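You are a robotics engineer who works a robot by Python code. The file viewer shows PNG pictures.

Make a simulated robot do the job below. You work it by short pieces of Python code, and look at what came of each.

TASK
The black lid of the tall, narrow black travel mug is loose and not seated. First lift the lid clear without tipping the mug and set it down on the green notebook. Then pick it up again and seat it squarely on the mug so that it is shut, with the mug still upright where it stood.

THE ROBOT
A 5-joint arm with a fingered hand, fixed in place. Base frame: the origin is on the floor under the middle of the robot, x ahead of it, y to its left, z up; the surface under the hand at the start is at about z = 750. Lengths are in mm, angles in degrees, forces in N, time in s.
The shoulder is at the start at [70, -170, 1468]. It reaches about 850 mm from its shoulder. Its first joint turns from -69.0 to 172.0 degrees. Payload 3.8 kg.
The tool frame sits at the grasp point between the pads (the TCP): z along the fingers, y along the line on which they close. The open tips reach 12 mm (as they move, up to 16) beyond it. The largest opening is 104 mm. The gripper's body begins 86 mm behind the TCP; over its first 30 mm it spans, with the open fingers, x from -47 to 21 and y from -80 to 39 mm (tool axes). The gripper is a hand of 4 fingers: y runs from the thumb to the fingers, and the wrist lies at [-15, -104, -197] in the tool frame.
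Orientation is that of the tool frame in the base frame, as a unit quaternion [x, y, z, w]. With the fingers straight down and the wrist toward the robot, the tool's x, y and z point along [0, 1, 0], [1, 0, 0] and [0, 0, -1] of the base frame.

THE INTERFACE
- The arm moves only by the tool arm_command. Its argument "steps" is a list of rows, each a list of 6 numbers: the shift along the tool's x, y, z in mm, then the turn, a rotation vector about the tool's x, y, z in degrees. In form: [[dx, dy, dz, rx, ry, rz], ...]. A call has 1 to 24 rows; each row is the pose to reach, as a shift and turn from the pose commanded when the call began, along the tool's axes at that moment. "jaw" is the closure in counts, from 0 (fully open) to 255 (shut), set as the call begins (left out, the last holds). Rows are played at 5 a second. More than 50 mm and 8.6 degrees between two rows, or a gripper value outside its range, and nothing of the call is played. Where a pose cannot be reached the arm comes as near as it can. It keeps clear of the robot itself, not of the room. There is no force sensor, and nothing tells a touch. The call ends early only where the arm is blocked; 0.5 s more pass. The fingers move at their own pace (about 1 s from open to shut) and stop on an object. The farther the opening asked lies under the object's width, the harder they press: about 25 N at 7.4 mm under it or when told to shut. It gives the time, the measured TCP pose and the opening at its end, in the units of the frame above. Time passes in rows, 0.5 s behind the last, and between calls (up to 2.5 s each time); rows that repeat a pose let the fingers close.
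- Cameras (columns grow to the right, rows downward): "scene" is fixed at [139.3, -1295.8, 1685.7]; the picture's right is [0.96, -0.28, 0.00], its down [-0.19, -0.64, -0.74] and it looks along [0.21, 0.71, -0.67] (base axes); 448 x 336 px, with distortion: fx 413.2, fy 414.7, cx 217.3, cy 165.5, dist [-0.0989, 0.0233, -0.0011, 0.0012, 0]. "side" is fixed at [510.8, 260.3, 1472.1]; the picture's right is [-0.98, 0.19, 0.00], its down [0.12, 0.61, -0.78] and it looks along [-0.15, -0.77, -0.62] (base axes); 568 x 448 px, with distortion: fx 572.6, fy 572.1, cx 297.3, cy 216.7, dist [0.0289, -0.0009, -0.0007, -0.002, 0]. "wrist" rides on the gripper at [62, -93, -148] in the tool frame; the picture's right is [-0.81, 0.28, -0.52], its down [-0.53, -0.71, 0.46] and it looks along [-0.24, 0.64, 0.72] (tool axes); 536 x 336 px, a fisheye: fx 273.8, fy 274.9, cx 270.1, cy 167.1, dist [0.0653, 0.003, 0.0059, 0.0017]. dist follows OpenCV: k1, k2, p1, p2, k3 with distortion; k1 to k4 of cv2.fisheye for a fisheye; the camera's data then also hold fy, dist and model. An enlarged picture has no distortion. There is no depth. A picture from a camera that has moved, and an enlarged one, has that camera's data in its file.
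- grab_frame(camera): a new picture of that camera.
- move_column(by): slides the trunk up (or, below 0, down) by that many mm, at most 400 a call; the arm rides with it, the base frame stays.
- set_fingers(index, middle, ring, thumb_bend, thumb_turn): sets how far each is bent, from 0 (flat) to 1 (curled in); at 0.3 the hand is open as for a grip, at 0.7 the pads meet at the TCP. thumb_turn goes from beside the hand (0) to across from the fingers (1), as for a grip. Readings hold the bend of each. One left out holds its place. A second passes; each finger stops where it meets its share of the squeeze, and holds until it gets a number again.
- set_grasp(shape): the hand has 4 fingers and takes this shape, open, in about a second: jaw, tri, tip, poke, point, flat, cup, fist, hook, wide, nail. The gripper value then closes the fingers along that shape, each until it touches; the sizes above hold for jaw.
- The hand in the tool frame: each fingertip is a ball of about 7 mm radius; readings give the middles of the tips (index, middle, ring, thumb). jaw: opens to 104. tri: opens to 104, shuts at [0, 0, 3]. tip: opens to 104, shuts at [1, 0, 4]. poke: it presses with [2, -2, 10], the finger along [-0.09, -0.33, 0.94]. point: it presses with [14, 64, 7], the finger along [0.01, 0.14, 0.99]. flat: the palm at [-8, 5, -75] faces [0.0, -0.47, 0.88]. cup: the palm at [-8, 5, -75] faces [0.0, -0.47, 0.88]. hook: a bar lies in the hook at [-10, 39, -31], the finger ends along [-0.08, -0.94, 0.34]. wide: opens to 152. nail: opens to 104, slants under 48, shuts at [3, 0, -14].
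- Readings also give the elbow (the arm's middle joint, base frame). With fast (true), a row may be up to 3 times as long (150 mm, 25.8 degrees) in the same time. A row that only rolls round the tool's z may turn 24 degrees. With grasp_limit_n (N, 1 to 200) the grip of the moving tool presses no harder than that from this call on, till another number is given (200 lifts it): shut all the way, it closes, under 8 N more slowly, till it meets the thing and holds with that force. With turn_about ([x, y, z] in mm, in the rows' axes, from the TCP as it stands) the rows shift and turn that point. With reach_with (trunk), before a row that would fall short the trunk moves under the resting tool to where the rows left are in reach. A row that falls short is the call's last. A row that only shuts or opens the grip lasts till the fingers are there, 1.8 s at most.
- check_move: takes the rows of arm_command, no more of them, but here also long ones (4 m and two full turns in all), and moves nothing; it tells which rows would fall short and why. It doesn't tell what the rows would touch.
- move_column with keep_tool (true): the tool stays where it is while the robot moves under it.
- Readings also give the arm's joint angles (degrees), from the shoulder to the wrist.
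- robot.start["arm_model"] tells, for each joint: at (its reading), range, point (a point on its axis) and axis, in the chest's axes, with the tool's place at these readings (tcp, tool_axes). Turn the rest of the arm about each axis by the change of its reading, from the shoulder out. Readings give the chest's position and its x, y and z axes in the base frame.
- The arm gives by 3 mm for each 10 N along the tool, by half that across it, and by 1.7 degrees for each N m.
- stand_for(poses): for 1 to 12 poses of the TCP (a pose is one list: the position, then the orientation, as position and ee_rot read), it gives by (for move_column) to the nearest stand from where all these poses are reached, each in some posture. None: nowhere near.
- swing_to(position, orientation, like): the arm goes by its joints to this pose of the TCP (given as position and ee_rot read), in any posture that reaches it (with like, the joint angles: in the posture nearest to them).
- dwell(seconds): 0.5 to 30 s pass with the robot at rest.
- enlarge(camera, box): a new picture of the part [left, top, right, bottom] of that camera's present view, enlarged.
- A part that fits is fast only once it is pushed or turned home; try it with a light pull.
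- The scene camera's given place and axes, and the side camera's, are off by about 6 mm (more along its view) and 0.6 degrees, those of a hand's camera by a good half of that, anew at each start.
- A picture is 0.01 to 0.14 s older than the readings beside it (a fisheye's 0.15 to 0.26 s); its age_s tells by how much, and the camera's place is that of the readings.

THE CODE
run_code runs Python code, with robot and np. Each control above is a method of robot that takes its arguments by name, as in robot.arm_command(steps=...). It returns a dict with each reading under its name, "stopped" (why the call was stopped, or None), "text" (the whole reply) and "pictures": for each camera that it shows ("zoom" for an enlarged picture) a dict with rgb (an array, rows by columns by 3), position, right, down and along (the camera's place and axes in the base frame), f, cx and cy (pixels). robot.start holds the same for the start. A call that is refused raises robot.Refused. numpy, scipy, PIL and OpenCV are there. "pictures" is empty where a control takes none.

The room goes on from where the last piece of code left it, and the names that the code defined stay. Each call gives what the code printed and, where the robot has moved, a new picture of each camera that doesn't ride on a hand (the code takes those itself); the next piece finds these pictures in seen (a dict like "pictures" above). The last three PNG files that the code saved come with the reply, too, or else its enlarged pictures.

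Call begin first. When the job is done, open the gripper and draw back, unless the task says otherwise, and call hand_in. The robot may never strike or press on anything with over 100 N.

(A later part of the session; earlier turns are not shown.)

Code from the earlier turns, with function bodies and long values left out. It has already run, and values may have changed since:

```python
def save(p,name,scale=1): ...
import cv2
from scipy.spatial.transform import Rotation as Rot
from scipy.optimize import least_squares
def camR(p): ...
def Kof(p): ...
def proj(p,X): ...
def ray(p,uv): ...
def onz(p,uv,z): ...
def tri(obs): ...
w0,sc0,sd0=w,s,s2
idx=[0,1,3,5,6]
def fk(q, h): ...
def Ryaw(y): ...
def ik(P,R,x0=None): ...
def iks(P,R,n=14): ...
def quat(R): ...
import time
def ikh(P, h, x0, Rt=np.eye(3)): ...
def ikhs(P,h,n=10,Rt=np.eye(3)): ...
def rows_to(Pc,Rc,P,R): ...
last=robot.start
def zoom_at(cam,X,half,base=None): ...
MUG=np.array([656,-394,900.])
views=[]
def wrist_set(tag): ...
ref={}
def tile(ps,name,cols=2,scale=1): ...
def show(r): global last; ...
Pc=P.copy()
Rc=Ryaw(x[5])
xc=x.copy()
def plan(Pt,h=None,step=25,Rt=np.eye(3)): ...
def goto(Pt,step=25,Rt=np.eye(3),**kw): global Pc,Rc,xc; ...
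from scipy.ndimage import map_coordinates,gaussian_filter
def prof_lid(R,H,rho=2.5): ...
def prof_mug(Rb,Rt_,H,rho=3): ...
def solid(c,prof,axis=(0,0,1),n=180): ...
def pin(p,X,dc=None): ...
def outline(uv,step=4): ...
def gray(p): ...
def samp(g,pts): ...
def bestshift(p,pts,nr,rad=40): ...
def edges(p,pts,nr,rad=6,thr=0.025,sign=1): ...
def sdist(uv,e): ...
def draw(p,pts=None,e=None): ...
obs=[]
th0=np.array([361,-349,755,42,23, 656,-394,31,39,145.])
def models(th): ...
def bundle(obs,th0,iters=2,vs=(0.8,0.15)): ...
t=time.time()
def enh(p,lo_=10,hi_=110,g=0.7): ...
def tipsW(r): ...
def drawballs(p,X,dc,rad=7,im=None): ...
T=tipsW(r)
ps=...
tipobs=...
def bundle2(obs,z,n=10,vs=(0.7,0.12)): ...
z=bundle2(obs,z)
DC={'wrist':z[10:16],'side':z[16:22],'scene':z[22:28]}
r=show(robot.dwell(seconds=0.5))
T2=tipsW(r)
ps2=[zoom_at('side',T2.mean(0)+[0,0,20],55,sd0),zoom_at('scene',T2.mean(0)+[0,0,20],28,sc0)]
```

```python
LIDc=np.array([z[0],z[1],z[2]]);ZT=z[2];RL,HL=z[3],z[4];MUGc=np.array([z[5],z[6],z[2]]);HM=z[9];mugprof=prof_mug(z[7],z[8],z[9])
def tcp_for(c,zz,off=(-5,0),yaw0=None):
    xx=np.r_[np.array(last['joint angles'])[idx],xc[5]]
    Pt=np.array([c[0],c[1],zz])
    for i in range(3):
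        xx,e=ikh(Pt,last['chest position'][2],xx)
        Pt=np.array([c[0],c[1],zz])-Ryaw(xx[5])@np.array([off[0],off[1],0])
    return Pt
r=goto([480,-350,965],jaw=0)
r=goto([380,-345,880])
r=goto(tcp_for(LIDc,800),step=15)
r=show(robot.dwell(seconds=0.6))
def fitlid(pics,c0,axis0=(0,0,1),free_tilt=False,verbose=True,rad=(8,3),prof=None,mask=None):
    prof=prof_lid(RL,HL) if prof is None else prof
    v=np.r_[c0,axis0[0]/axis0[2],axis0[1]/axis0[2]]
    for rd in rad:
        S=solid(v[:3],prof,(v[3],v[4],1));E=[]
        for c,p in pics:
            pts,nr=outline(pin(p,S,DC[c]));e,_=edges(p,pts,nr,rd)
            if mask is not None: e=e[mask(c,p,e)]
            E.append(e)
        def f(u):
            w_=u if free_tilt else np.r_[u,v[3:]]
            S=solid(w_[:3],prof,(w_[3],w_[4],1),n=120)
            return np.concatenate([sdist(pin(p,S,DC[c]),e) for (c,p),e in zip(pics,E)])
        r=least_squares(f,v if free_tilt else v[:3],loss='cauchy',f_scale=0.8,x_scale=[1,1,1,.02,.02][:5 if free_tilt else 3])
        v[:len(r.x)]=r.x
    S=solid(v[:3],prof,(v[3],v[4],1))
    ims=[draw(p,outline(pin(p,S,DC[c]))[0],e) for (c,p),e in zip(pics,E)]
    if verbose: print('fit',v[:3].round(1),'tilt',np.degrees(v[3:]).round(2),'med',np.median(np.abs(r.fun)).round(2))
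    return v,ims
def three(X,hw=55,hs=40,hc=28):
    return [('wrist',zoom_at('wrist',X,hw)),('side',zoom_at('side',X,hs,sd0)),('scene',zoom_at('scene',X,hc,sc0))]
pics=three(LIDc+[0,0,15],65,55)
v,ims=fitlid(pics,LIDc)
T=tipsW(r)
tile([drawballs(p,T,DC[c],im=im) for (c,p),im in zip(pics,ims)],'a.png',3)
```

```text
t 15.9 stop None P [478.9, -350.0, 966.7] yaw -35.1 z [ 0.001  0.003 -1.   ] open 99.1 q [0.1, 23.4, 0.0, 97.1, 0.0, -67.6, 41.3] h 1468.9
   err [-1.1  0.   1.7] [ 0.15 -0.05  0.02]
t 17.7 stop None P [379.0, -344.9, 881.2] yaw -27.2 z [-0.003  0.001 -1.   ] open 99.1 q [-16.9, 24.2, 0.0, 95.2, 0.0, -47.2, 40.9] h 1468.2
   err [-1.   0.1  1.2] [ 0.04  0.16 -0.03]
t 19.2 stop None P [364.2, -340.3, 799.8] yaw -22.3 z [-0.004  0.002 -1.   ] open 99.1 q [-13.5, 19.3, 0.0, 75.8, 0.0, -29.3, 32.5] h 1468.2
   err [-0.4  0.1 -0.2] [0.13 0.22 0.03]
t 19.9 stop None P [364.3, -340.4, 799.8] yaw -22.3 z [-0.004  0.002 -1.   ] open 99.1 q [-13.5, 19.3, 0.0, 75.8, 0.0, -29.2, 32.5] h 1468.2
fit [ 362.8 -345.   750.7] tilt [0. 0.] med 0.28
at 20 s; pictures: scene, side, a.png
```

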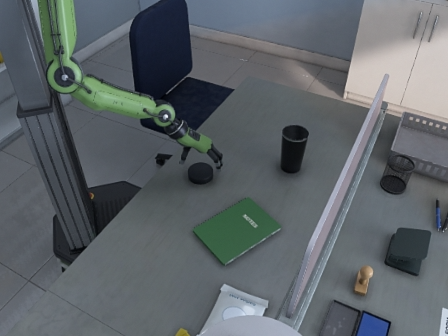

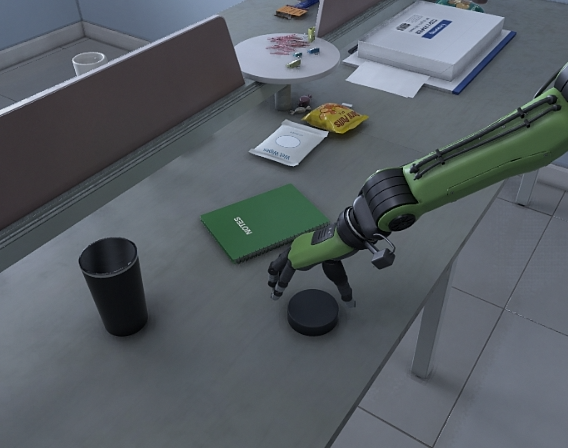

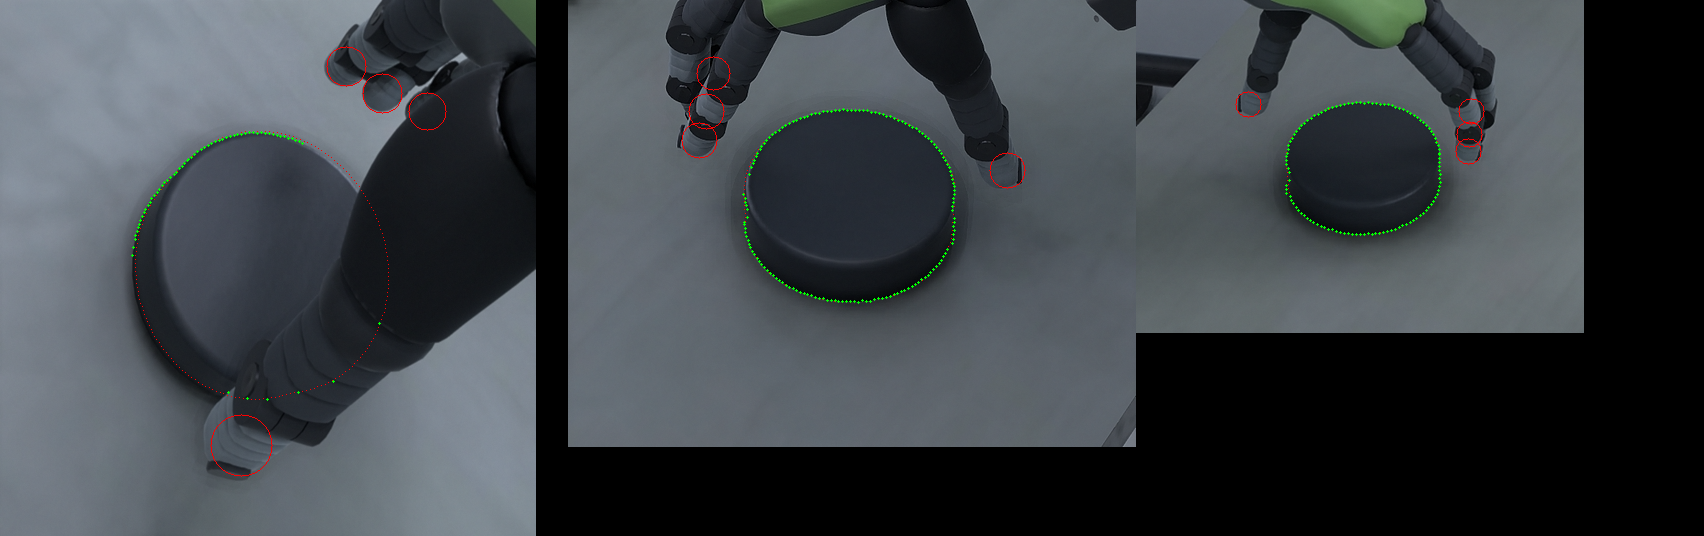

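```python
def corr(p,c):
    dc=DC[c];R=camR(p);q=dict(p);q.pop('g',None)
    q['position']=np.array(p['position'])+dc[:3]@R
    R2=Rot.from_rotvec(np.radians(dc[3:])).as_matrix()@R
    q['right'],q['down'],q['along']=R2;return q
def nbfind(p,c,zz=762):
    a=p['rgb'].astype(float);m=((a[...,1]>1.25*a[...,0])&(a[...,1]>1.15*a[...,2])&(a[...,0]<75)).astype(np.uint8)
    m=cv2.morphologyEx(m,cv2.MORPH_OPEN,np.ones((3,3)))
    cs,_=cv2.findContours(m,cv2.RETR_EXTERNAL,cv2.CHAIN_APPROX_NONE);c_=max(cs,key=cv2.contourArea)[:,0].astype(float)
    W=onz(corr(p,c),c_,zz);rect=cv2.minAreaRect(W[:,:2].astype(np.float32));return np.round(rect[0],1),np.round(rect[1],1),round(rect[2],1)
for zz in(756,760,764,768): print('before',zz,nbfind(ref['scene_nb'],'scene',zz),nbfind(ref['side_nb'],'side',zz))
pa=zoom_at('scene',[400,-590,762],48,sc0);pb=zoom_at('side',[400,-590,762],65,sd0)
for zz in(760,764): print('now',nbfind(pa,'scene',zz),nbfind(pb,'side',zz))
pm=[('side',zoom_at('side',MUG-[0,0,70],65,sd0)),('scene',zoom_at('scene',MUG-[0,0,70],36,sc0))]
vm,ims=fitlid(pm,MUGc,prof=mugprof)
tile([pa,pb]+ims,'a.png')
```

```text
before 756 (array([ 342. , -548.6]), array([214.9, 154.4]), 22.4) (array([ 341.7, -553.2]), array([216.2, 159.2]), 22.4)
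before 760 (array([ 341.1, -551.8]), array([214. , 153.8]), 22.4) (array([ 342.6, -548.6]), array([215. , 158.3]), 22.4)
before 764 (array([ 340.3, -555. ]), array([213. , 153.1]), 22.4) (array([ 343.6, -544. ]), array([213.8, 157.4]), 22.4)
before 768 (array([ 339.4, -558.3]), array([212.1, 152.4]), 22.4) (array([ 344.5, -539.4]), array([212.5, 156.5]), 22.4)
now (array([ 402. , -596.5]), array([213.8, 152.6]), 20.3) (array([ 403.4, -592.4]), array([213.8, 159.5]), 20.5)
now (array([ 400.9, -599.5]), array([212.9, 152. ]), 20.3) (array([ 404. , -587.5]), array([212.6, 158.6]), 20.5)
fit [ 659.1 -394.4  750.6] tilt [0. 0.] med 0.25
at 20 s; pictures: a.png
```

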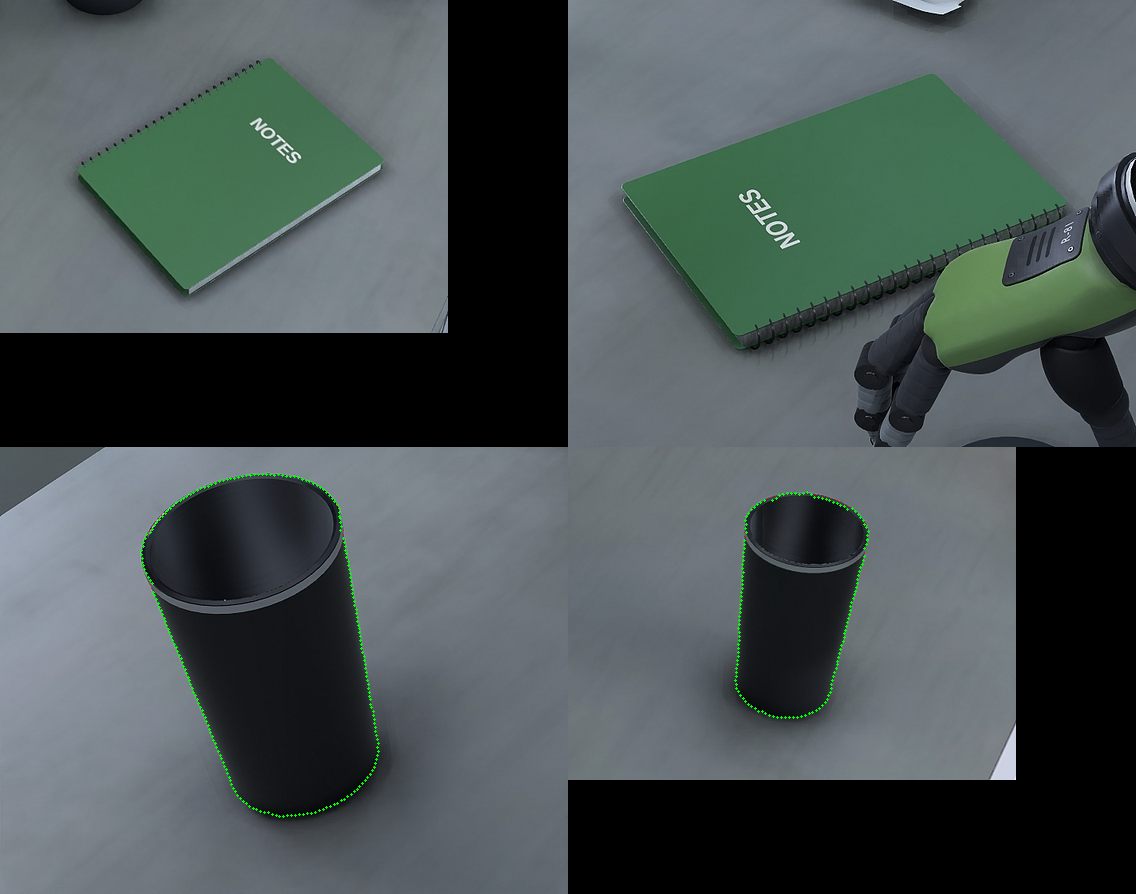

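```python
def sweep(pa,ca,pb,cb,c,half=30,zs=np.arange(754,770,0.5)):
    gx,gy=np.meshgrid(np.arange(-half,half,0.5),np.arange(-half,half,0.5));out=[]
    for zz in zs:
        X=np.c_[gx.ravel()+c[0],gy.ravel()+c[1],np.full(gx.size,zz)]
        A=samp(gaussian_filter(pa['rgb'][...,0].astype(float),.7),pin(pa,X,DC[ca])).reshape(gx.shape).astype(np.float32)
        B=samp(gaussian_filter(pb['rgb'][...,0].astype(float),1.2),pin(pb,X,DC[cb])).reshape(gx.shape).astype(np.float32)
        out.append(np.corrcoef(A.ravel(),B.ravel())[0,1])
    return zs[int(np.argmax(out))],max(out)
ct=onz(corr(pa,'scene'),(276,141),761)[0];print(ct,sweep(pa,'scene',pb,'side',ct))
NBc=np.array([403,-594,761.])
for c in ([403,-594],[410,-580]):
  for zz in (776,800,830,860):
    print(c,zz,[(h,[o.tolist() for o in ikhs([c[0],c[1],zz],h,8) if o[1]<60]) for h in (1400,1430,1468)])
```

```text
[ 447.87888111 -582.24606113  761.        ] (np.float64(762.5), np.float64(0.9606691463121638))
[403, -594] 776 [(1400, [[13.7, 34.5, 36.5, -36.1, 66.2, -70.4]]), (1430, []), (1468, [])]
[403, -594] 800 [(1400, [[10.8, 35.9, 46.3, -47.3, 73.2, -77.0]]), (1430, [[15.0, 34.1, 33.1, -32.9, 64.3, -68.8]]), (1468, [])]
[403, -594] 830 [(1400, [[10.3, 37.2, 53.7, -60.2, 81.4, -87.1]]), (1430, [[10.8, 35.9, 46.3, -47.3, 73.2, -77.0]]), (1468, [[17.4, 33.6, 27.4, -28.1, 61.4, -66.8]])]
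[403, -594] 860 [(1400, [[12.6, 38.1, 57.2, -72.8, 89.6, -99.2]]), (1430, [[10.3, 37.2, 53.7, -60.2, 81.4, -87.1]]), (1468, [[11.5, 35.5, 43.6, -43.7, 70.9, -74.6]])]
[410, -580] 776 [(1400, [[12.0, 33.8, 40.4, -37.1, 64.9, -67.5]]), (1430, [[25.3, 31.7, 10.9, -15.0, 52.1, -60.5]]), (1468, [])]
[410, -580] 800 [(1400, [[9.3, 35.2, 49.6, -47.4, 71.2, -73.4]]), (1430, [[13.1, 33.5, 37.4, -34.2, 63.2, -66.2]]), (1468, [])]
[410, -580] 830 [(1400, [[8.6, 36.7, 57.2, -59.6, 78.8, -82.5]]), (1430, [[9.3, 35.2, 49.6, -47.4, 71.2, -73.4]]), (1468, [[15.0, 32.9, 32.6, -30.1, 60.8, -64.5]])]
[410, -580] 860 [(1400, [[10.3, 37.6, 61.5, -71.8, 86.5, -93.5]]), (1430, [[8.6, 36.7, 57.2, -59.6, 78.8, -82.5]]), (1468, [[10.0, 34.8, 47.0, -44.0, 69.1, -71.3]])]
at 20 s; pictures: none, as the robot has not moved
```

```python
def col(by,**kw):
    global Pc
    h0=last['chest position'][2]
    r=show(robot.move_column(by=float(by),**kw));Pc=Pc+[0,0,by]
    print('   dh %.1f err'%(r['chest position'][2]-h0),(np.array(r['position'])-Pc).round(1));return r
r=col(-20)
r=col(765.5-Pc[2])
r=show(robot.dwell(seconds=0.5))
print(tipsW(r).round(1))
pics=three(LIDc+[0,0,15],65,55)
T=tipsW(r)
tile([drawballs(p,T,DC[c]) for (c,p) in pics],'a.png',3)
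```

```text
t 20.9 stop None P [364.4, -342.0, 779.2] yaw -22.4 z [-0.003  0.001 -1.   ] open 99.1 q [-13.5, 19.4, 0.0, 75.9, 0.0, -29.3, 32.6] h 1447.9
   dh -20.3 err [-0.2 -1.6 -0.8]
t 21.7 stop None P [364.4, -340.4, 766.7] yaw -22.4 z [-0.003  0.001 -1.   ] open 99.1 q [-13.5, 19.4, 0.0, 75.9, 0.0, -29.3, 32.5] h 1434.3
   dh -13.6 err [-0.2  0.   1.2]
t 22.2 stop None P [364.5, -340.3, 766.5] yaw -22.4 z [-0.003  0.001 -1.   ] open 99.1 q [-13.5, 19.4, 0.0, 75.9, 0.0, -29.3, 32.5] h 1434.4
[[ 420.9 -357.1  763.4]
 [ 415.1 -372.9  761.9]
 [ 409.4 -389.   766.1]
 [ 307.8 -316.9  764.7]]
at 22 s; pictures: scene, side, a.png
```

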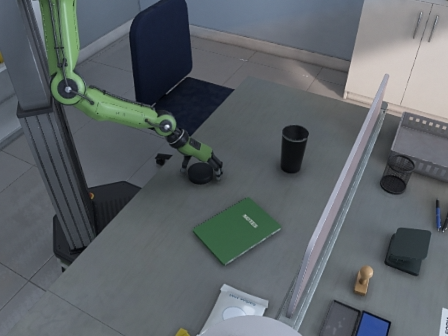

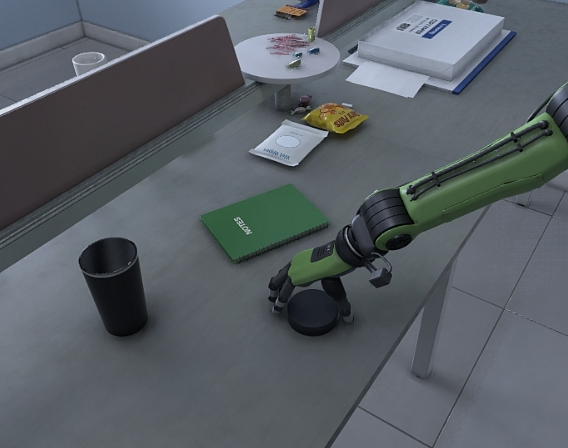

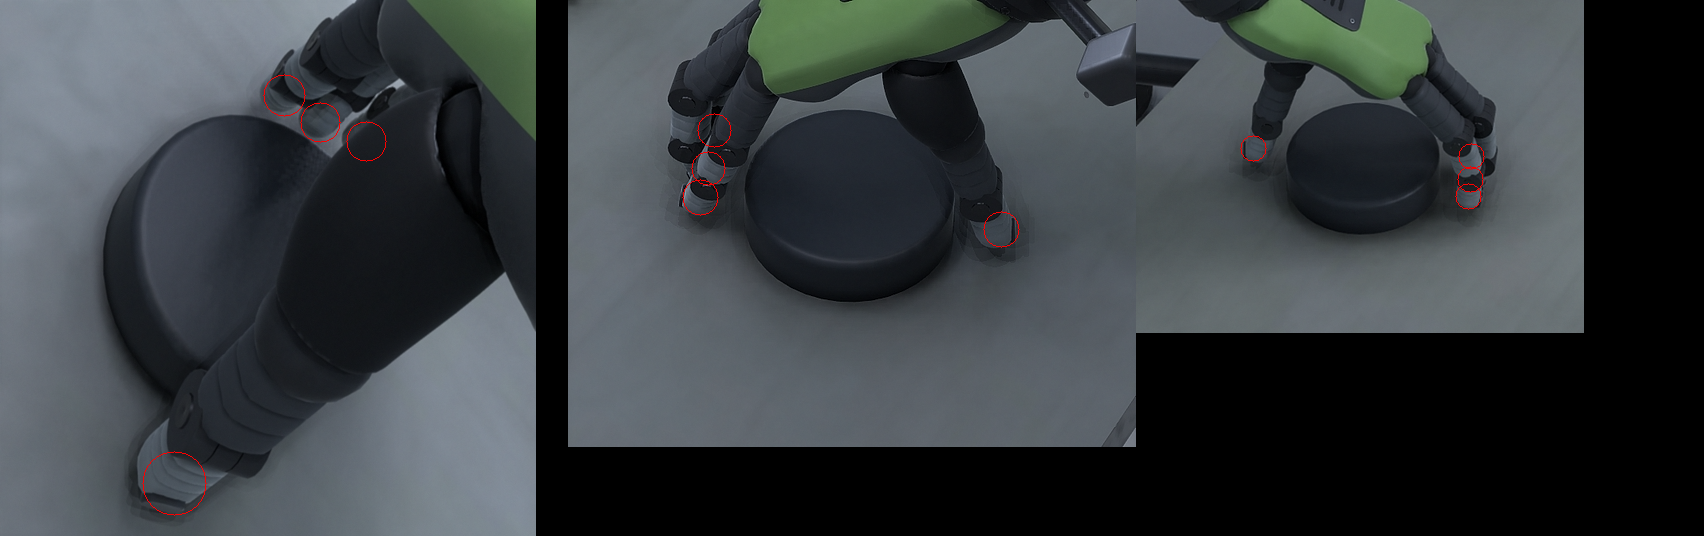

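```python
r=goto(Pc+[0,0,-1])
r=show(robot.arm_command(steps=[[0]*6]*4,jaw=255,grasp_limit_n=12));print(r['fingertips'],r['bend'])
r=show(robot.dwell(seconds=0.5));print(r['fingertips'],r['bend'])
def fmask(r):
    T=tipsW(r)
    def m(c,p,e):
        uv=pin(p,T,DC[c]);sc=p['f']/np.linalg.norm(T[0]-p['position'])
        return np.min(np.linalg.norm(e[:,None]-uv[None],axis=2),1)>11*sc
    return m
def inhand(v,r):
    R=Rot.from_quat(r['ee_rot']).as_matrix();a=np.array([v[3],v[4],1]);a/=np.linalg.norm(a)
    c=R.T@(v[:3]-np.array(r['position']));print('in hand: base centre',c.round(1),'axis',(R.T@a).round(3));return c,R.T@a
pics=three(LIDc+[0,0,15],65,50)
v,ims=fitlid(pics,LIDc,free_tilt=True,mask=fmask(r));inhand(v,r)
T=tipsW(r)
tile([drawballs(p,T,DC[c],im=im) for (c,p),im in zip(pics,ims)],'a.png',3)
```

```text
t 22.7 stop None P [364.4, -340.2, 764.8] yaw -22.3 z [-0.004  0.002 -1.   ] open 99.1 q [-13.4, 19.3, 0.0, 75.5, 0.0, -29.1, 32.5] h 1434.4
   err [-0.2  0.2  0.3] [ 0.13  0.22 -0.07]
t 24.3 stop None P [364.8, -340.1, 765.2] yaw -22.4 z [-0.001  0.002 -1.   ] open 82.6 q [-13.4, 19.3, 0.0, 75.6, 0.0, -29.1, 32.5] h 1434.4
[[5.8, 50.3, 4.7], [-10.8, 47.9, 4.4], [-26.9, 44.9, -0.4], [0.6, -43.7, 3.3]] [0.35, 0.39, 0.41, 0.41, 0.99]
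t 24.8 stop None P [364.8, -341.9, 765.6] yaw -22.4 z [ 0.  0. -1.] open 82.4 q [-13.4, 19.4, 0.0, 75.6, 0.0, -29.0, 32.6] h 1434.4
[[6.2, 47.5, 6.4], [-11.0, 45.3, 3.9], [-26.9, 44.9, -0.4], [0.0, -45.9, 3.2]] [0.35, 0.4, 0.41, 0.41, 0.99]
fit [ 363.1 -345.5  750.8] tilt [-2.63  1.87] med 0.53
in hand: base centre [-3.9 -0.2 14.8] axis [ 0.013 -0.055 -0.998]
at 25 s; pictures: scene, side, a.png
```

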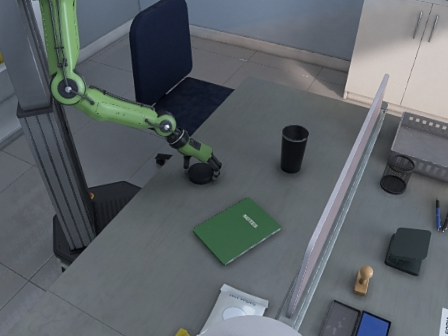

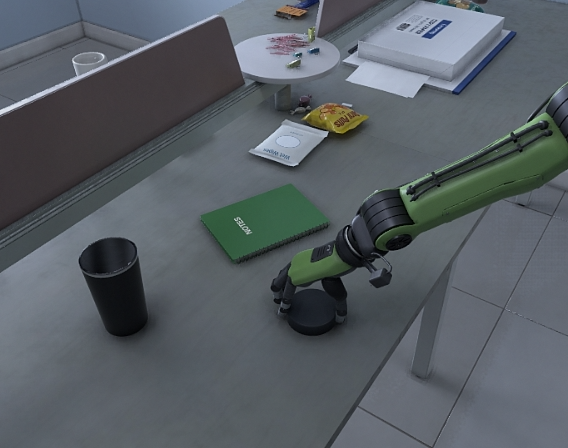

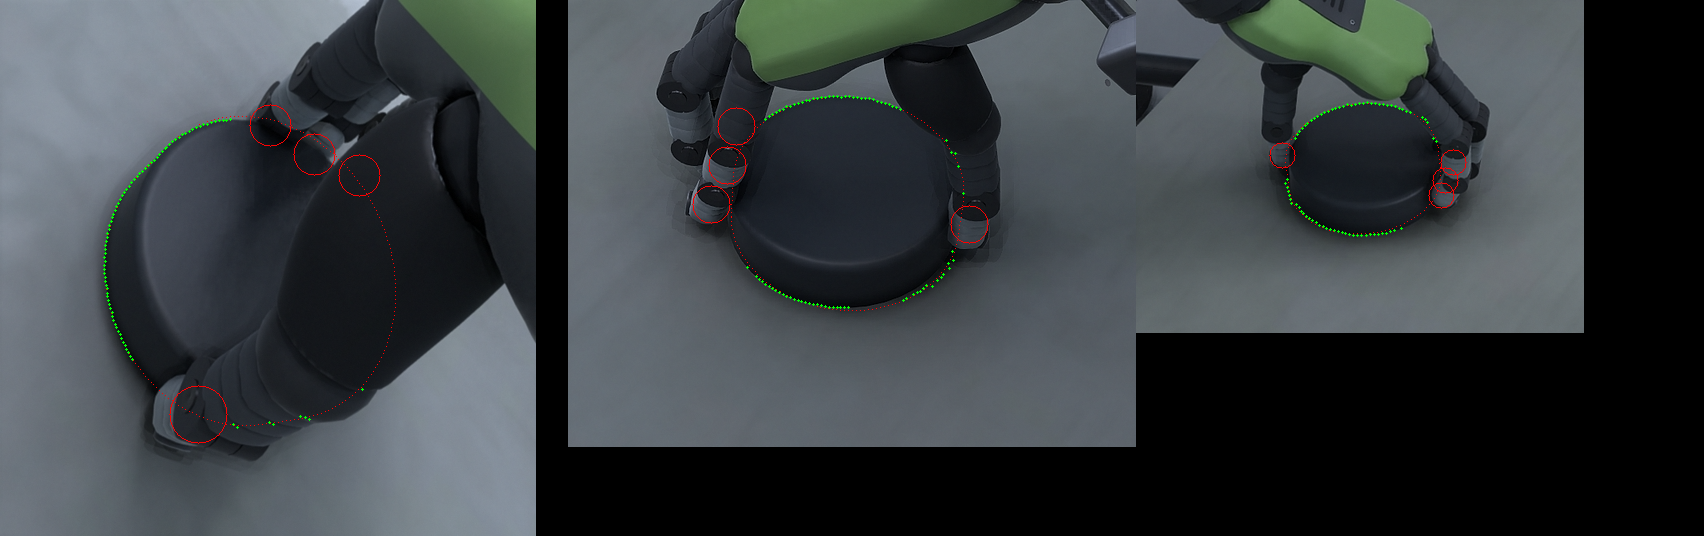

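```python
r=goto(Pc+[0,0,24],step=8)
r=goto(Pc+[0,0,50],step=12)
r=show(robot.dwell(seconds=0.5));print(r['fingertips'],r['bend'])
def lidguess(r,c=(-4,0,14.8)):
    R=Rot.from_quat(r['ee_rot']).as_matrix();return np.array(r['position'])+R@np.array(c)
g=lidguess(r)
pics=three(g+[0,0,12],65,42)
v,ims=fitlid(pics,g,free_tilt=True,mask=fmask(r),rad=(10,5,3));inhand(v,r)
tile(ims+[enh(p,5,130) for c,p in pics],'a.png',3)
```

```text
t 25.8 stop None P [364.2, -340.5, 788.4] yaw -22.8 z [ 0.  0. -1.] open 82.4 q [-15.8, 20.8, 0.0, 82.7, 0.0, -34.0, 34.6] h 1434.4
   err [-0.4 -0.1 -0.1] [0.   0.   0.16]
t 27.2 stop None P [365.7, -340.0, 838.5] yaw -25.3 z [ 0.002  0.004 -1.   ] open 82.4 q [-19.3, 24.1, 0.0, 95.7, 0.0, -44.5, 39.9] h 1434.3
   err [1.1 0.4 0. ] [ 0.22 -0.13 -0.02]
t 27.7 stop None P [365.6, -340.1, 838.3] yaw -25.3 z [ 0.001  0.003 -1.   ] open 82.4 q [-19.3, 24.1, 0.0, 95.6, 0.0, -44.5, 39.8] h 1434.4
[[6.2, 47.5, 6.4], [-11.0, 45.3, 3.9], [-26.9, 44.9, -0.4], [0.0, -45.9, 3.2]] [0.35, 0.4, 0.41, 0.41, 0.99]
fit [ 363.7 -345.4  824. ] tilt [0.91 1.4 ] med 0.24
in hand: base centre [-5.6  0.5 14.2] axis [ 0.032  0.003 -0.999]
at 28 s; pictures: scene, side, a.png
```

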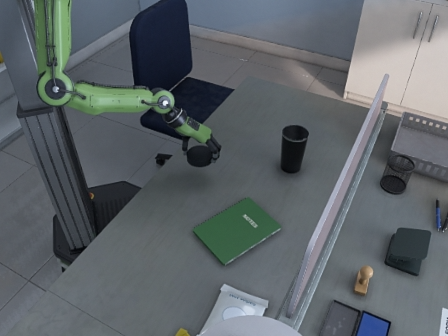

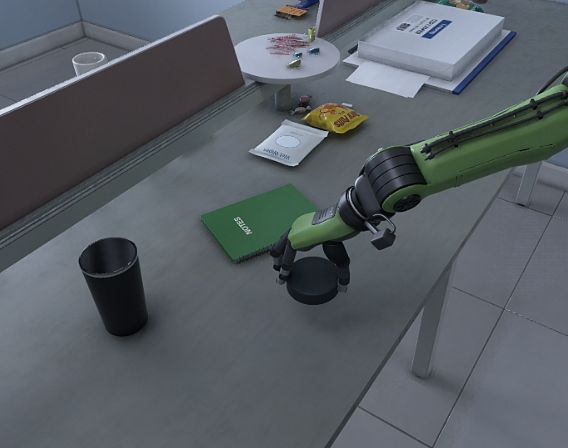

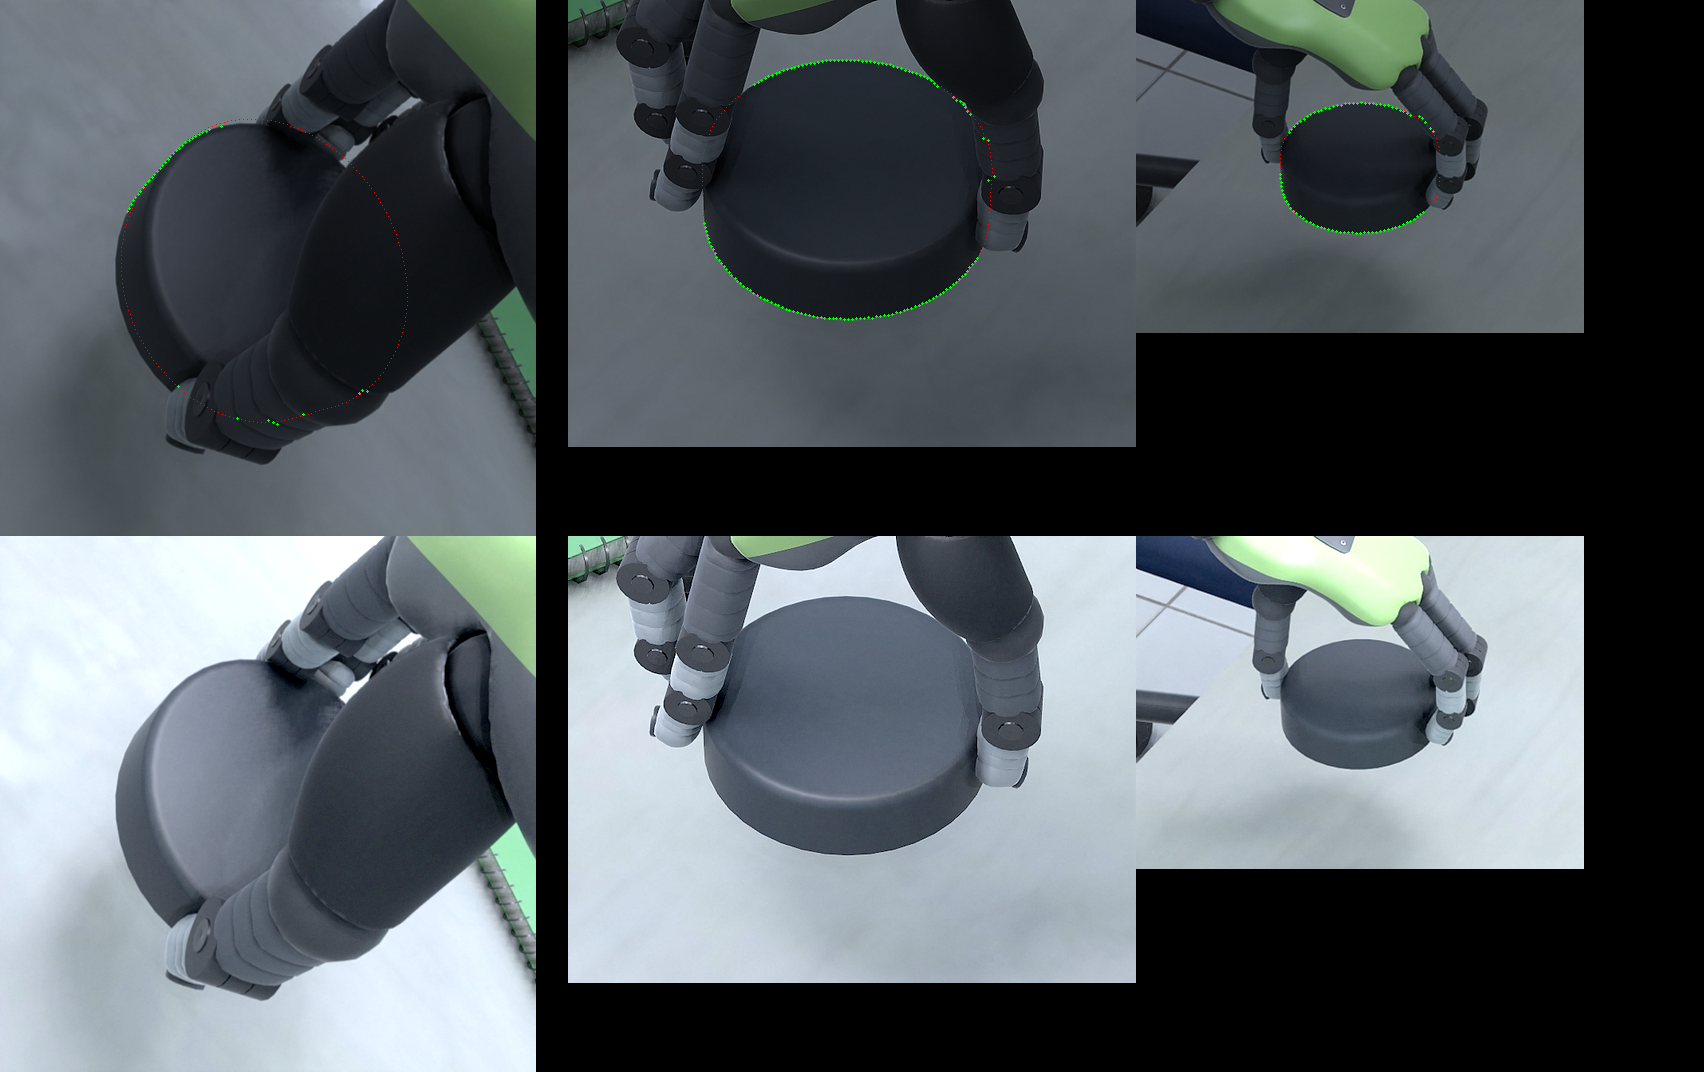

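```python
r=goto([400,-350,900])
qa=np.array(last['joint angles']);h=last['chest position'][2]
for cam,pp in(('side',sd0),('scene',sc0)):
    res=[]
    for q6 in range(-60,41,10):
        for q7 in range(-120,171,15):
            q=qa.copy();q[5]=q6;q[6]=q7;p,R=fk(q,h);dv=np.array(pp['position'])-p;dv/=np.linalg.norm(dv)
            uv=proj(pp,p)[0]
            res.append((round(float(np.degrees(np.arcsin(R[:,2]@dv)))),abs(q6-qa[5])+abs(q7-qa[6]),q6,q7,p.round().tolist(),uv.round().tolist()))
    res=[a for a in res if a[0]>=18];res.sort(key=lambda a:a[1])
    print(cam);[print('  ',a) for a in res[:8]]
```

```text
t 28.7 stop None P [400.6, -349.2, 900.8] yaw -33.1 z [ 0.004  0.002 -1.   ] open 82.4 q [-14.7, 27.0, 0.0, 104.2, 0.0, -60.4, 47.0] h 1434.3
   err [0.6 0.8 0.8] [ 0.11 -0.2   0.07]
side
   (19, np.float64(92.4), 30, 45, [495.0, -208.0, 1163.0], [220.0, 168.0])
   (18, np.float64(93.4), 20, 60, [506.0, -216.0, 1138.0], [210.0, 186.0])
   (18, np.float64(98.4), 10, 75, [513.0, -228.0, 1113.0], [204.0, 200.0])
   (30, np.float64(102.4), 40, 45, [474.0, -196.0, 1193.0], [240.0, 145.0])
   (18, np.float64(103.4), 0, 90, [518.0, -242.0, 1088.0], [201.0, 210.0])
   (28, np.float64(103.4), 30, 60, [490.0, -203.0, 1170.0], [225.0, 164.0])
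   (18, np.float64(108.4), -10, 105, [520.0, -260.0, 1063.0], [200.0, 218.0])
   (27, np.float64(108.4), 20, 75, [502.0, -213.0, 1146.0], [213.0, 180.0])
scene
   (18, np.float64(252.4), 40, -105, [477.0, -259.0, 1232.0], [229.0, 19.0])
at 29 s; pictures: scene, side
```

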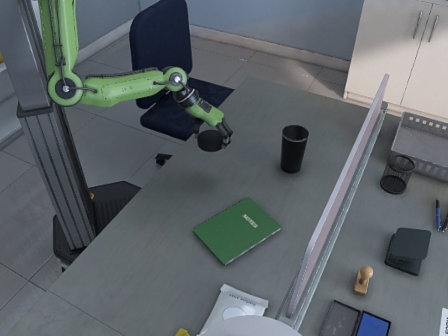

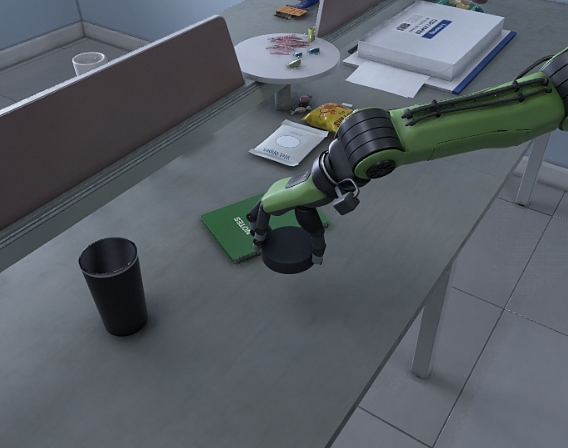

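```python
qb=qa.copy();qb[5]=10;qb[6]=105
pa0,Ra0=fk(qa,h)
path=[]
for s_ in np.linspace(0,1,23)[1:]:
    s2_=0.5-0.5*np.cos(np.pi*s_)
    p,R=fk(qa+(qb-qa)*s2_,h);path.append((p,R))
Pkeep,Rkeep,xkeep=Pc.copy(),Rc.copy(),xc.copy()
rows=[[float(a) for a in rows_to(Pc,Rc,p,R)] for p,R in path]
print(robot.check_move(steps=rows)['text'])
r=show(robot.arm_command(steps=rows));Pc,Rc=path[-1]
r=show(robot.dwell(seconds=0.5))
g=lidguess(r,(-5.6,0.5,8))
p1=zoom_at('side',g,55,sd0)
tile([p1,enh(p1,5,110)],'a.png',2,1.4)
```

```text
every row is in reach
fingertips at the last pose, as now bent (base frame): [[549.0, -254.0, 1149.0], [548.0, -257.0, 1132.0], [548.0, -262.0, 1117.0], [481.0, -195.0, 1122.0]]
t 33.6 stop None P [511.7, -226.5, 1132.7] yaw -42.7 z [ 0.681  0.732 -0.017] open 82.0 q [-14.6, 26.9, 0.0, 104.2, 0.0, 10.0, 104.9] h 1434.4
t 34.1 stop None P [511.8, -226.8, 1132.5] yaw -42.7 z [ 0.682  0.731 -0.02 ] open 81.9 q [-14.6, 26.9, 0.0, 104.2, 0.0, 10.0, 104.9] h 1434.4
at 34 s; pictures: scene, side, a.png
```

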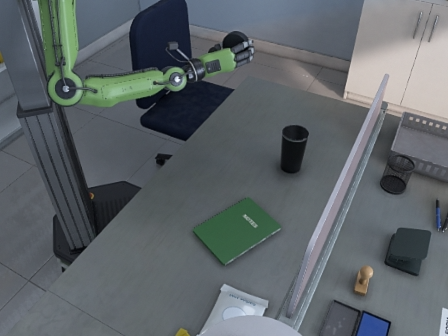

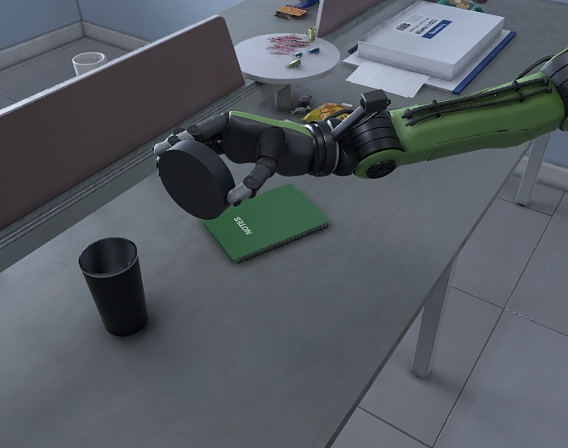

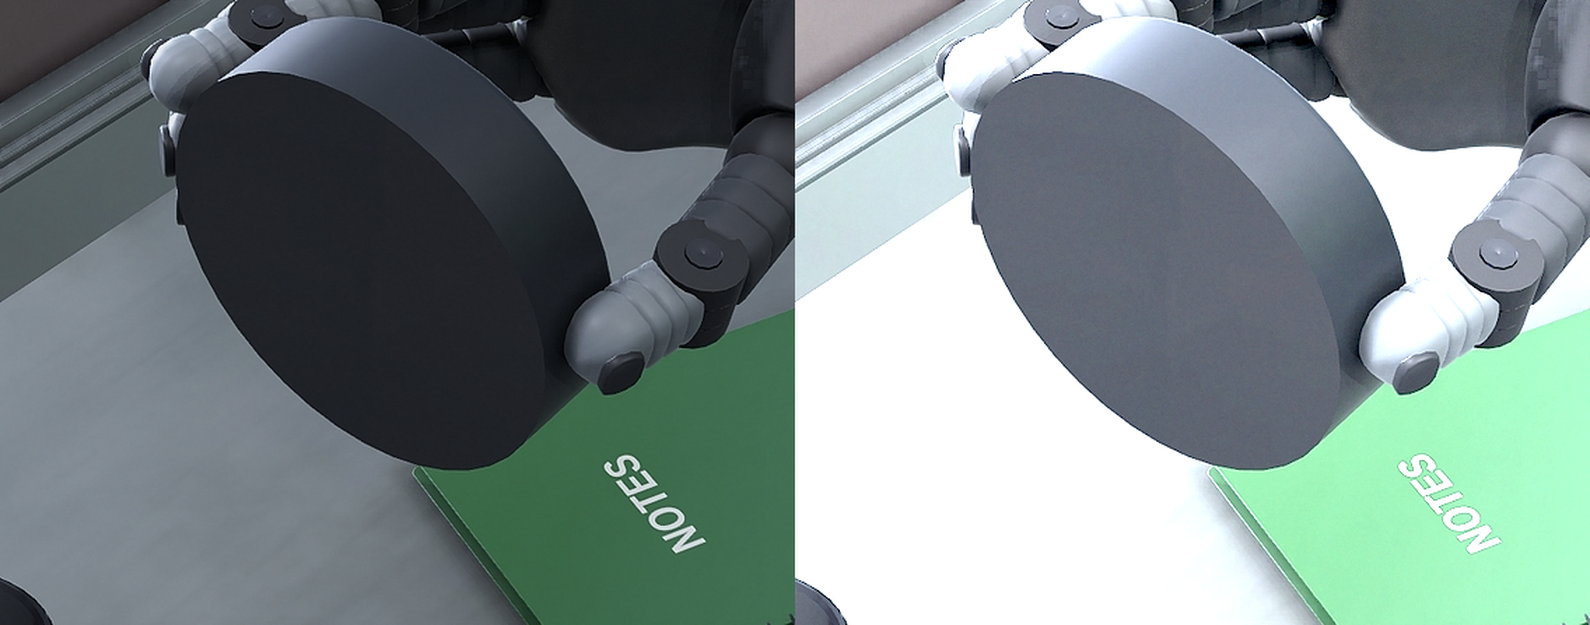

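```python
back=path[-2::-1]+[(Pkeep,Rkeep)]
rows=[[float(a) for a in rows_to(Pc,Rc,p,R)] for p,R in back]
r=show(robot.arm_command(steps=rows));Pc,Rc,xc=Pkeep.copy(),Rkeep.copy(),xkeep.copy()
r=goto([400,-400,835],step=20)
r=goto(tcp_for(NBc,825,(-5.6,0.5)),step=18)
r=show(robot.dwell(seconds=0.5));print(r['fingertips'])
g=lidguess(r,(-5.6,0.5,14.2))
pics=three(g+[0,0,12],65,42)
v,ims=fitlid(pics,g,free_tilt=True,mask=fmask(r),rad=(10,5,3));inhand(v,r)
pa=zoom_at('scene',NBc,48,sc0);pb=zoom_at('side',NBc,65,sd0)
print(nbfind(pa,'scene',760),nbfind(pb,'side',760))
tile(ims+[pa,pb],'a.png',3)
```

```text
t 38.9 stop None P [400.9, -350.2, 900.1] yaw -33.2 z [ 0.001  0.003 -1.   ] open 82.2 q [-14.7, 27.0, 0.0, 104.2, 0.0, -60.5, 47.1] h 1434.4
t 40.5 stop None P [401.5, -398.2, 835.2] yaw -36.4 z [ 0.001  0.003 -1.   ] open 82.6 q [-11.0, 27.3, 0.0, 85.2, 0.0, -46.3, 48.5] h 1434.4
   err [1.5 1.8 0.2] [ 0.15 -0.05  0.14]
t 43.2 stop None P [408.3, -591.2, 824.1] yaw -73.0 z [ 0.002  0.002 -1.   ] open 82.0 q [11.8, 35.1, 0.0, 43.3, 0.0, -42.6, 69.5] h 1434.4
   err [ 0.1  0.7 -0.9] [ 0.13 -0.1   0.02]
t 43.7 stop None P [407.8, -591.2, 825.3] yaw -73.0 z [ 0.002  0.    -1.   ] open 82.0 q [11.7, 35.2, 0.0, 43.5, 0.0, -42.6, 69.6] h 1434.4
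[[4.6, 50.2, 5.2], [-11.0, 48.4, 3.6], [-26.9, 44.9, -0.4], [0.1, -43.9, 2.8]]
fit [ 403.3 -594.5  809.4] tilt [ 0.3  -0.32] med 0.44
in hand: base centre [-5.3  1.8 15.9] axis [ 0.005  0.007 -1.   ]
(array([ 402.1, -596.1]), array([213.9, 153.7]), 20.4) (array([ 403.4, -592.5]), array([213.7, 159.4]), 20.4)
at 44 s; pictures: scene, side, a.png
```

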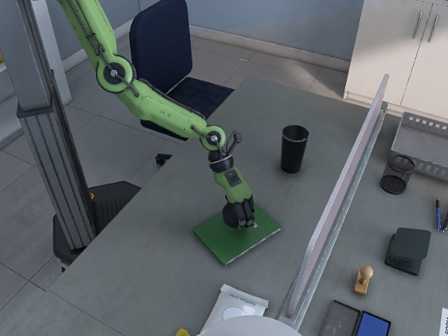

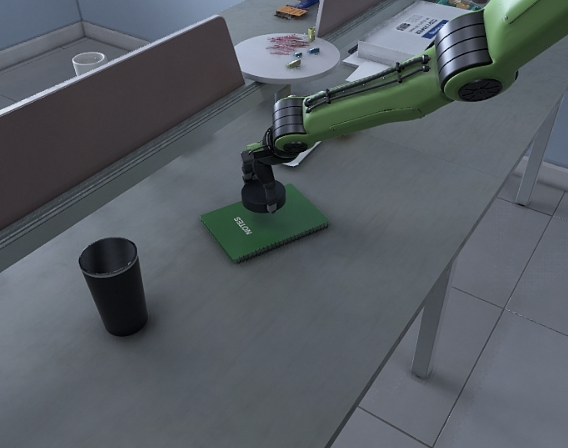

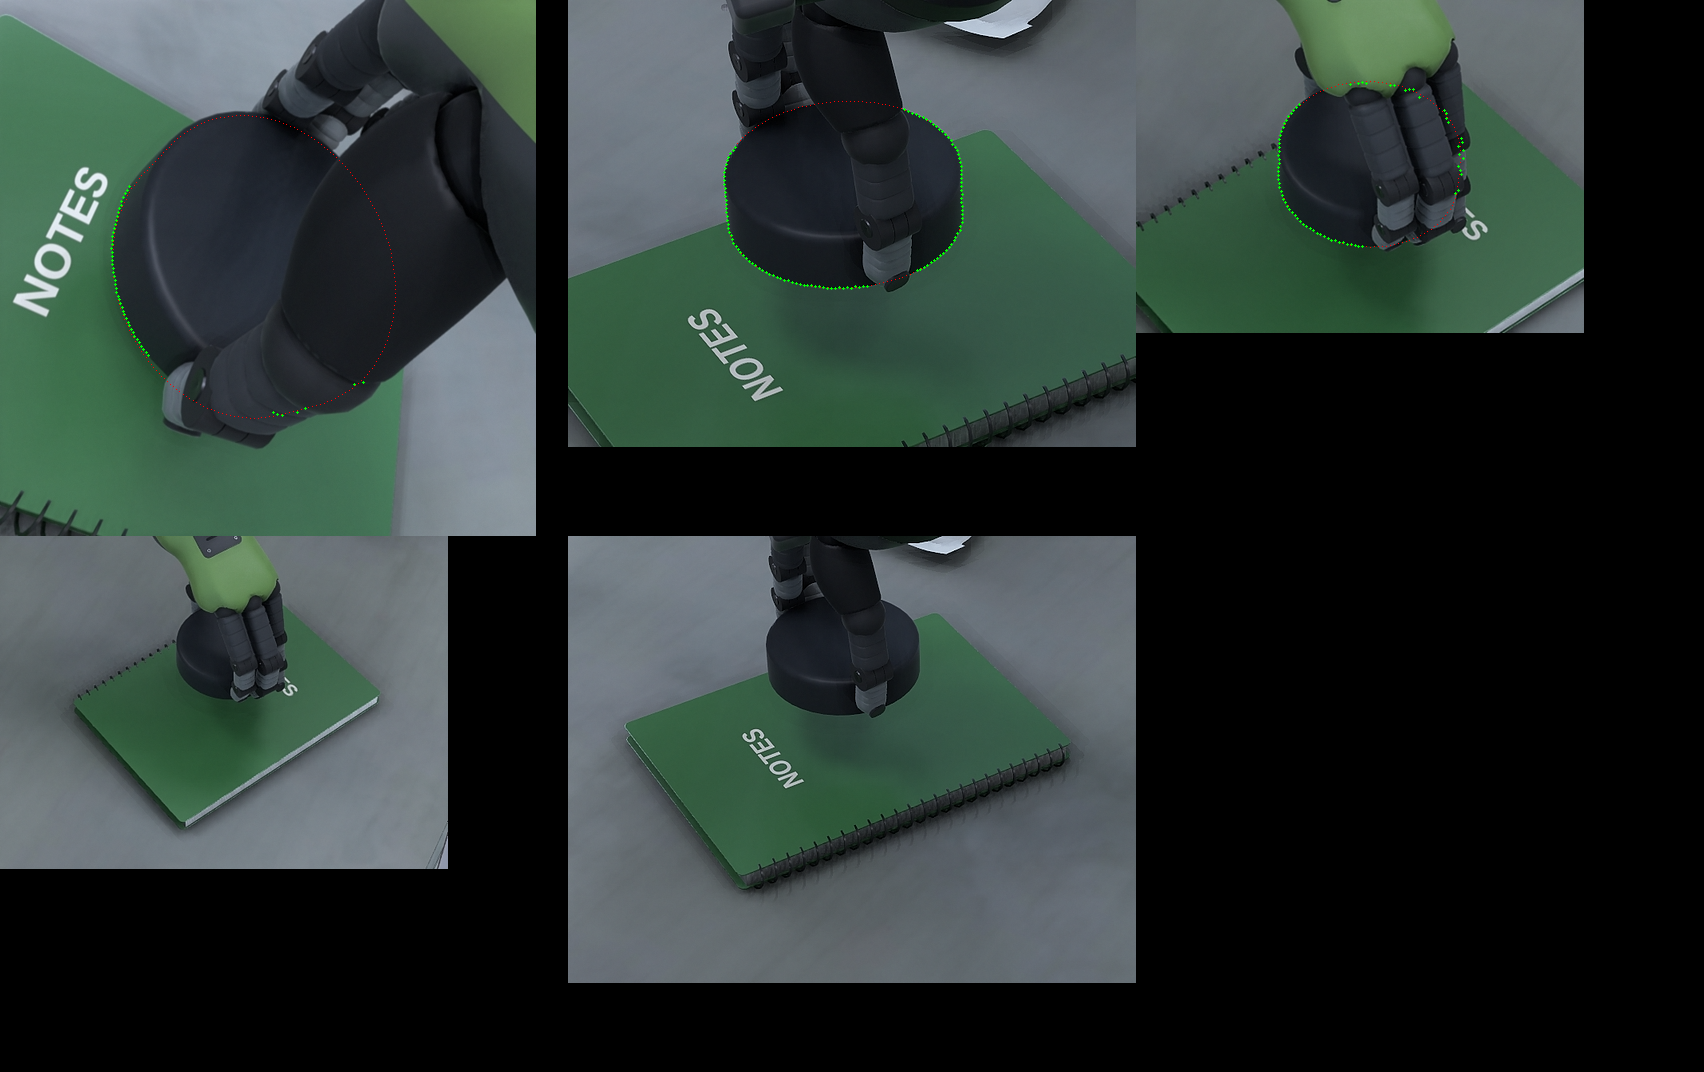

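```python
r=col(-37)
r=col(-6)
r=col(-4.2)
r=show(robot.dwell(seconds=0.5))
g=lidguess(r,(-5.3,1.8,15.5))
pics=three(g+[0,0,12],65,42)
v,ims=fitlid(pics,g,free_tilt=False,mask=fmask(r),rad=(8,4,3));inhand(v,r)
tile(ims,'a.png',3)
```

```text
t 44.8 stop None P [407.1, -589.6, 789.4] yaw -72.9 z [ 0.002  0.    -1.   ] open 82.0 q [11.8, 35.1, 0.0, 43.2, 0.0, -42.5, 69.5] h 1397.6
   dh -36.8 err [-1.1  2.3  1.4]
t 45.4 stop None P [407.4, -592.2, 782.0] yaw -72.9 z [ 0.002  0.002 -1.   ] open 82.0 q [12.0, 35.1, 0.0, 42.8, 0.0, -42.2, 69.4] h 1392.4
   dh -5.2 err [-0.8 -0.3  0. ]
t 46.0 stop None P [409.3, -590.7, 778.8] yaw -72.9 z [ 0.004  0.003 -1.   ] open 82.0 q [11.9, 35.1, 0.0, 43.0, 0.0, -42.4, 69.4] h 1388.5
   dh -3.9 err [1.1 1.2 1. ]
t 46.5 stop None P [409.2, -590.7, 778.7] yaw -72.9 z [ 0.004  0.003 -1.   ] open 82.0 q [11.9, 35.1, 0.0, 43.0, 0.0, -42.3, 69.4] h 1388.6
fit [ 403.5 -594.3  763.4] tilt [0. 0.] med 0.51
in hand: base centre [-6.6  1.8 15.3] axis [ 0.004 -0.001 -1.   ]
at 47 s; pictures: scene, side, a.png
```

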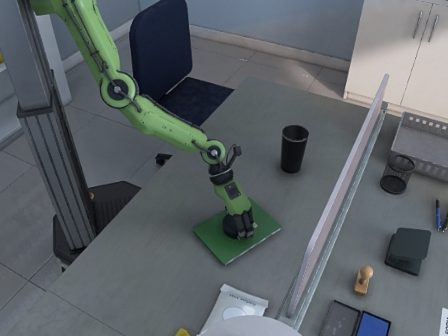

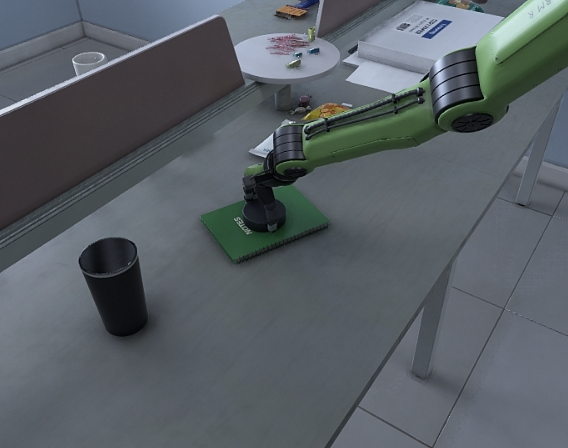

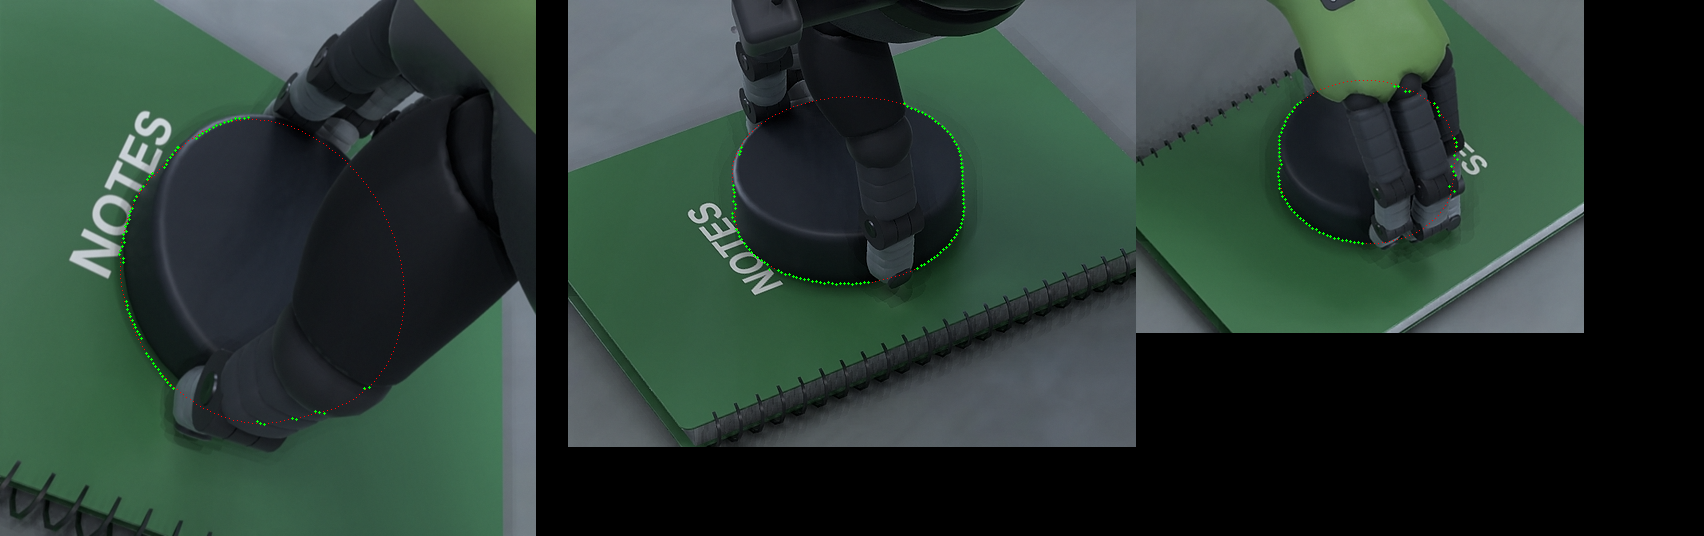

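```python
r=goto(Pc+[0,0,-1.2])
r=show(robot.arm_command(steps=[[0]*6]*5,jaw=0));print(r['fingertips'])
r=col(75)
r=show(robot.dwell(seconds=3))
g=np.array([403.5,-594.3,762.5])
pics=three(g+[0,0,12],65,42)
v,ims=fitlid(pics,g,free_tilt=False,mask=fmask(r),rad=(8,4,3));LID2=v[:3].copy()
tile(ims,'a.png',3)
```

```text
t 47.0 stop None P [409.0, -591.2, 778.3] yaw -72.5 z [-0.002  0.002 -1.   ] open 81.5 q [12.4, 35.0, 0.0, 42.1, 0.0, -41.9, 68.6] h 1389.2
   err [0.8 0.7 1.7] [ 0.1   0.13 -0.21]
t 49.1 stop None P [409.3, -592.2, 777.4] yaw -72.5 z [-0.003  0.004 -1.   ] open 96.4 q [12.4, 34.9, 0.0, 41.9, 0.0, -41.7, 68.6] h 1388.8
[[6.5, 59.3, 1.7], [-10.9, 58.3, 4.1], [-28.1, 60.2, -0.4], [0.1, -58.9, 0.9]]
t 50.6 stop None P [408.5, -591.2, 850.7] yaw -72.5 z [-0.002  0.002 -1.   ] open 96.4 q [12.0, 35.0, 0.0, 42.8, 0.0, -42.3, 68.8] h 1461.0
   dh 72.2 err [ 0.3  0.7 -0.9]
t 53.7 stop None P [408.4, -591.3, 851.1] yaw -72.5 z [-0.002  0.002 -1.   ] open 96.4 q [12.0, 35.1, 0.0, 42.9, 0.0, -42.4, 68.8] h 1461.0
fit [ 403.2 -594.2  763.4] tilt [0. 0.] med 0.48
at 54 s; pictures: scene, side, a.png
```

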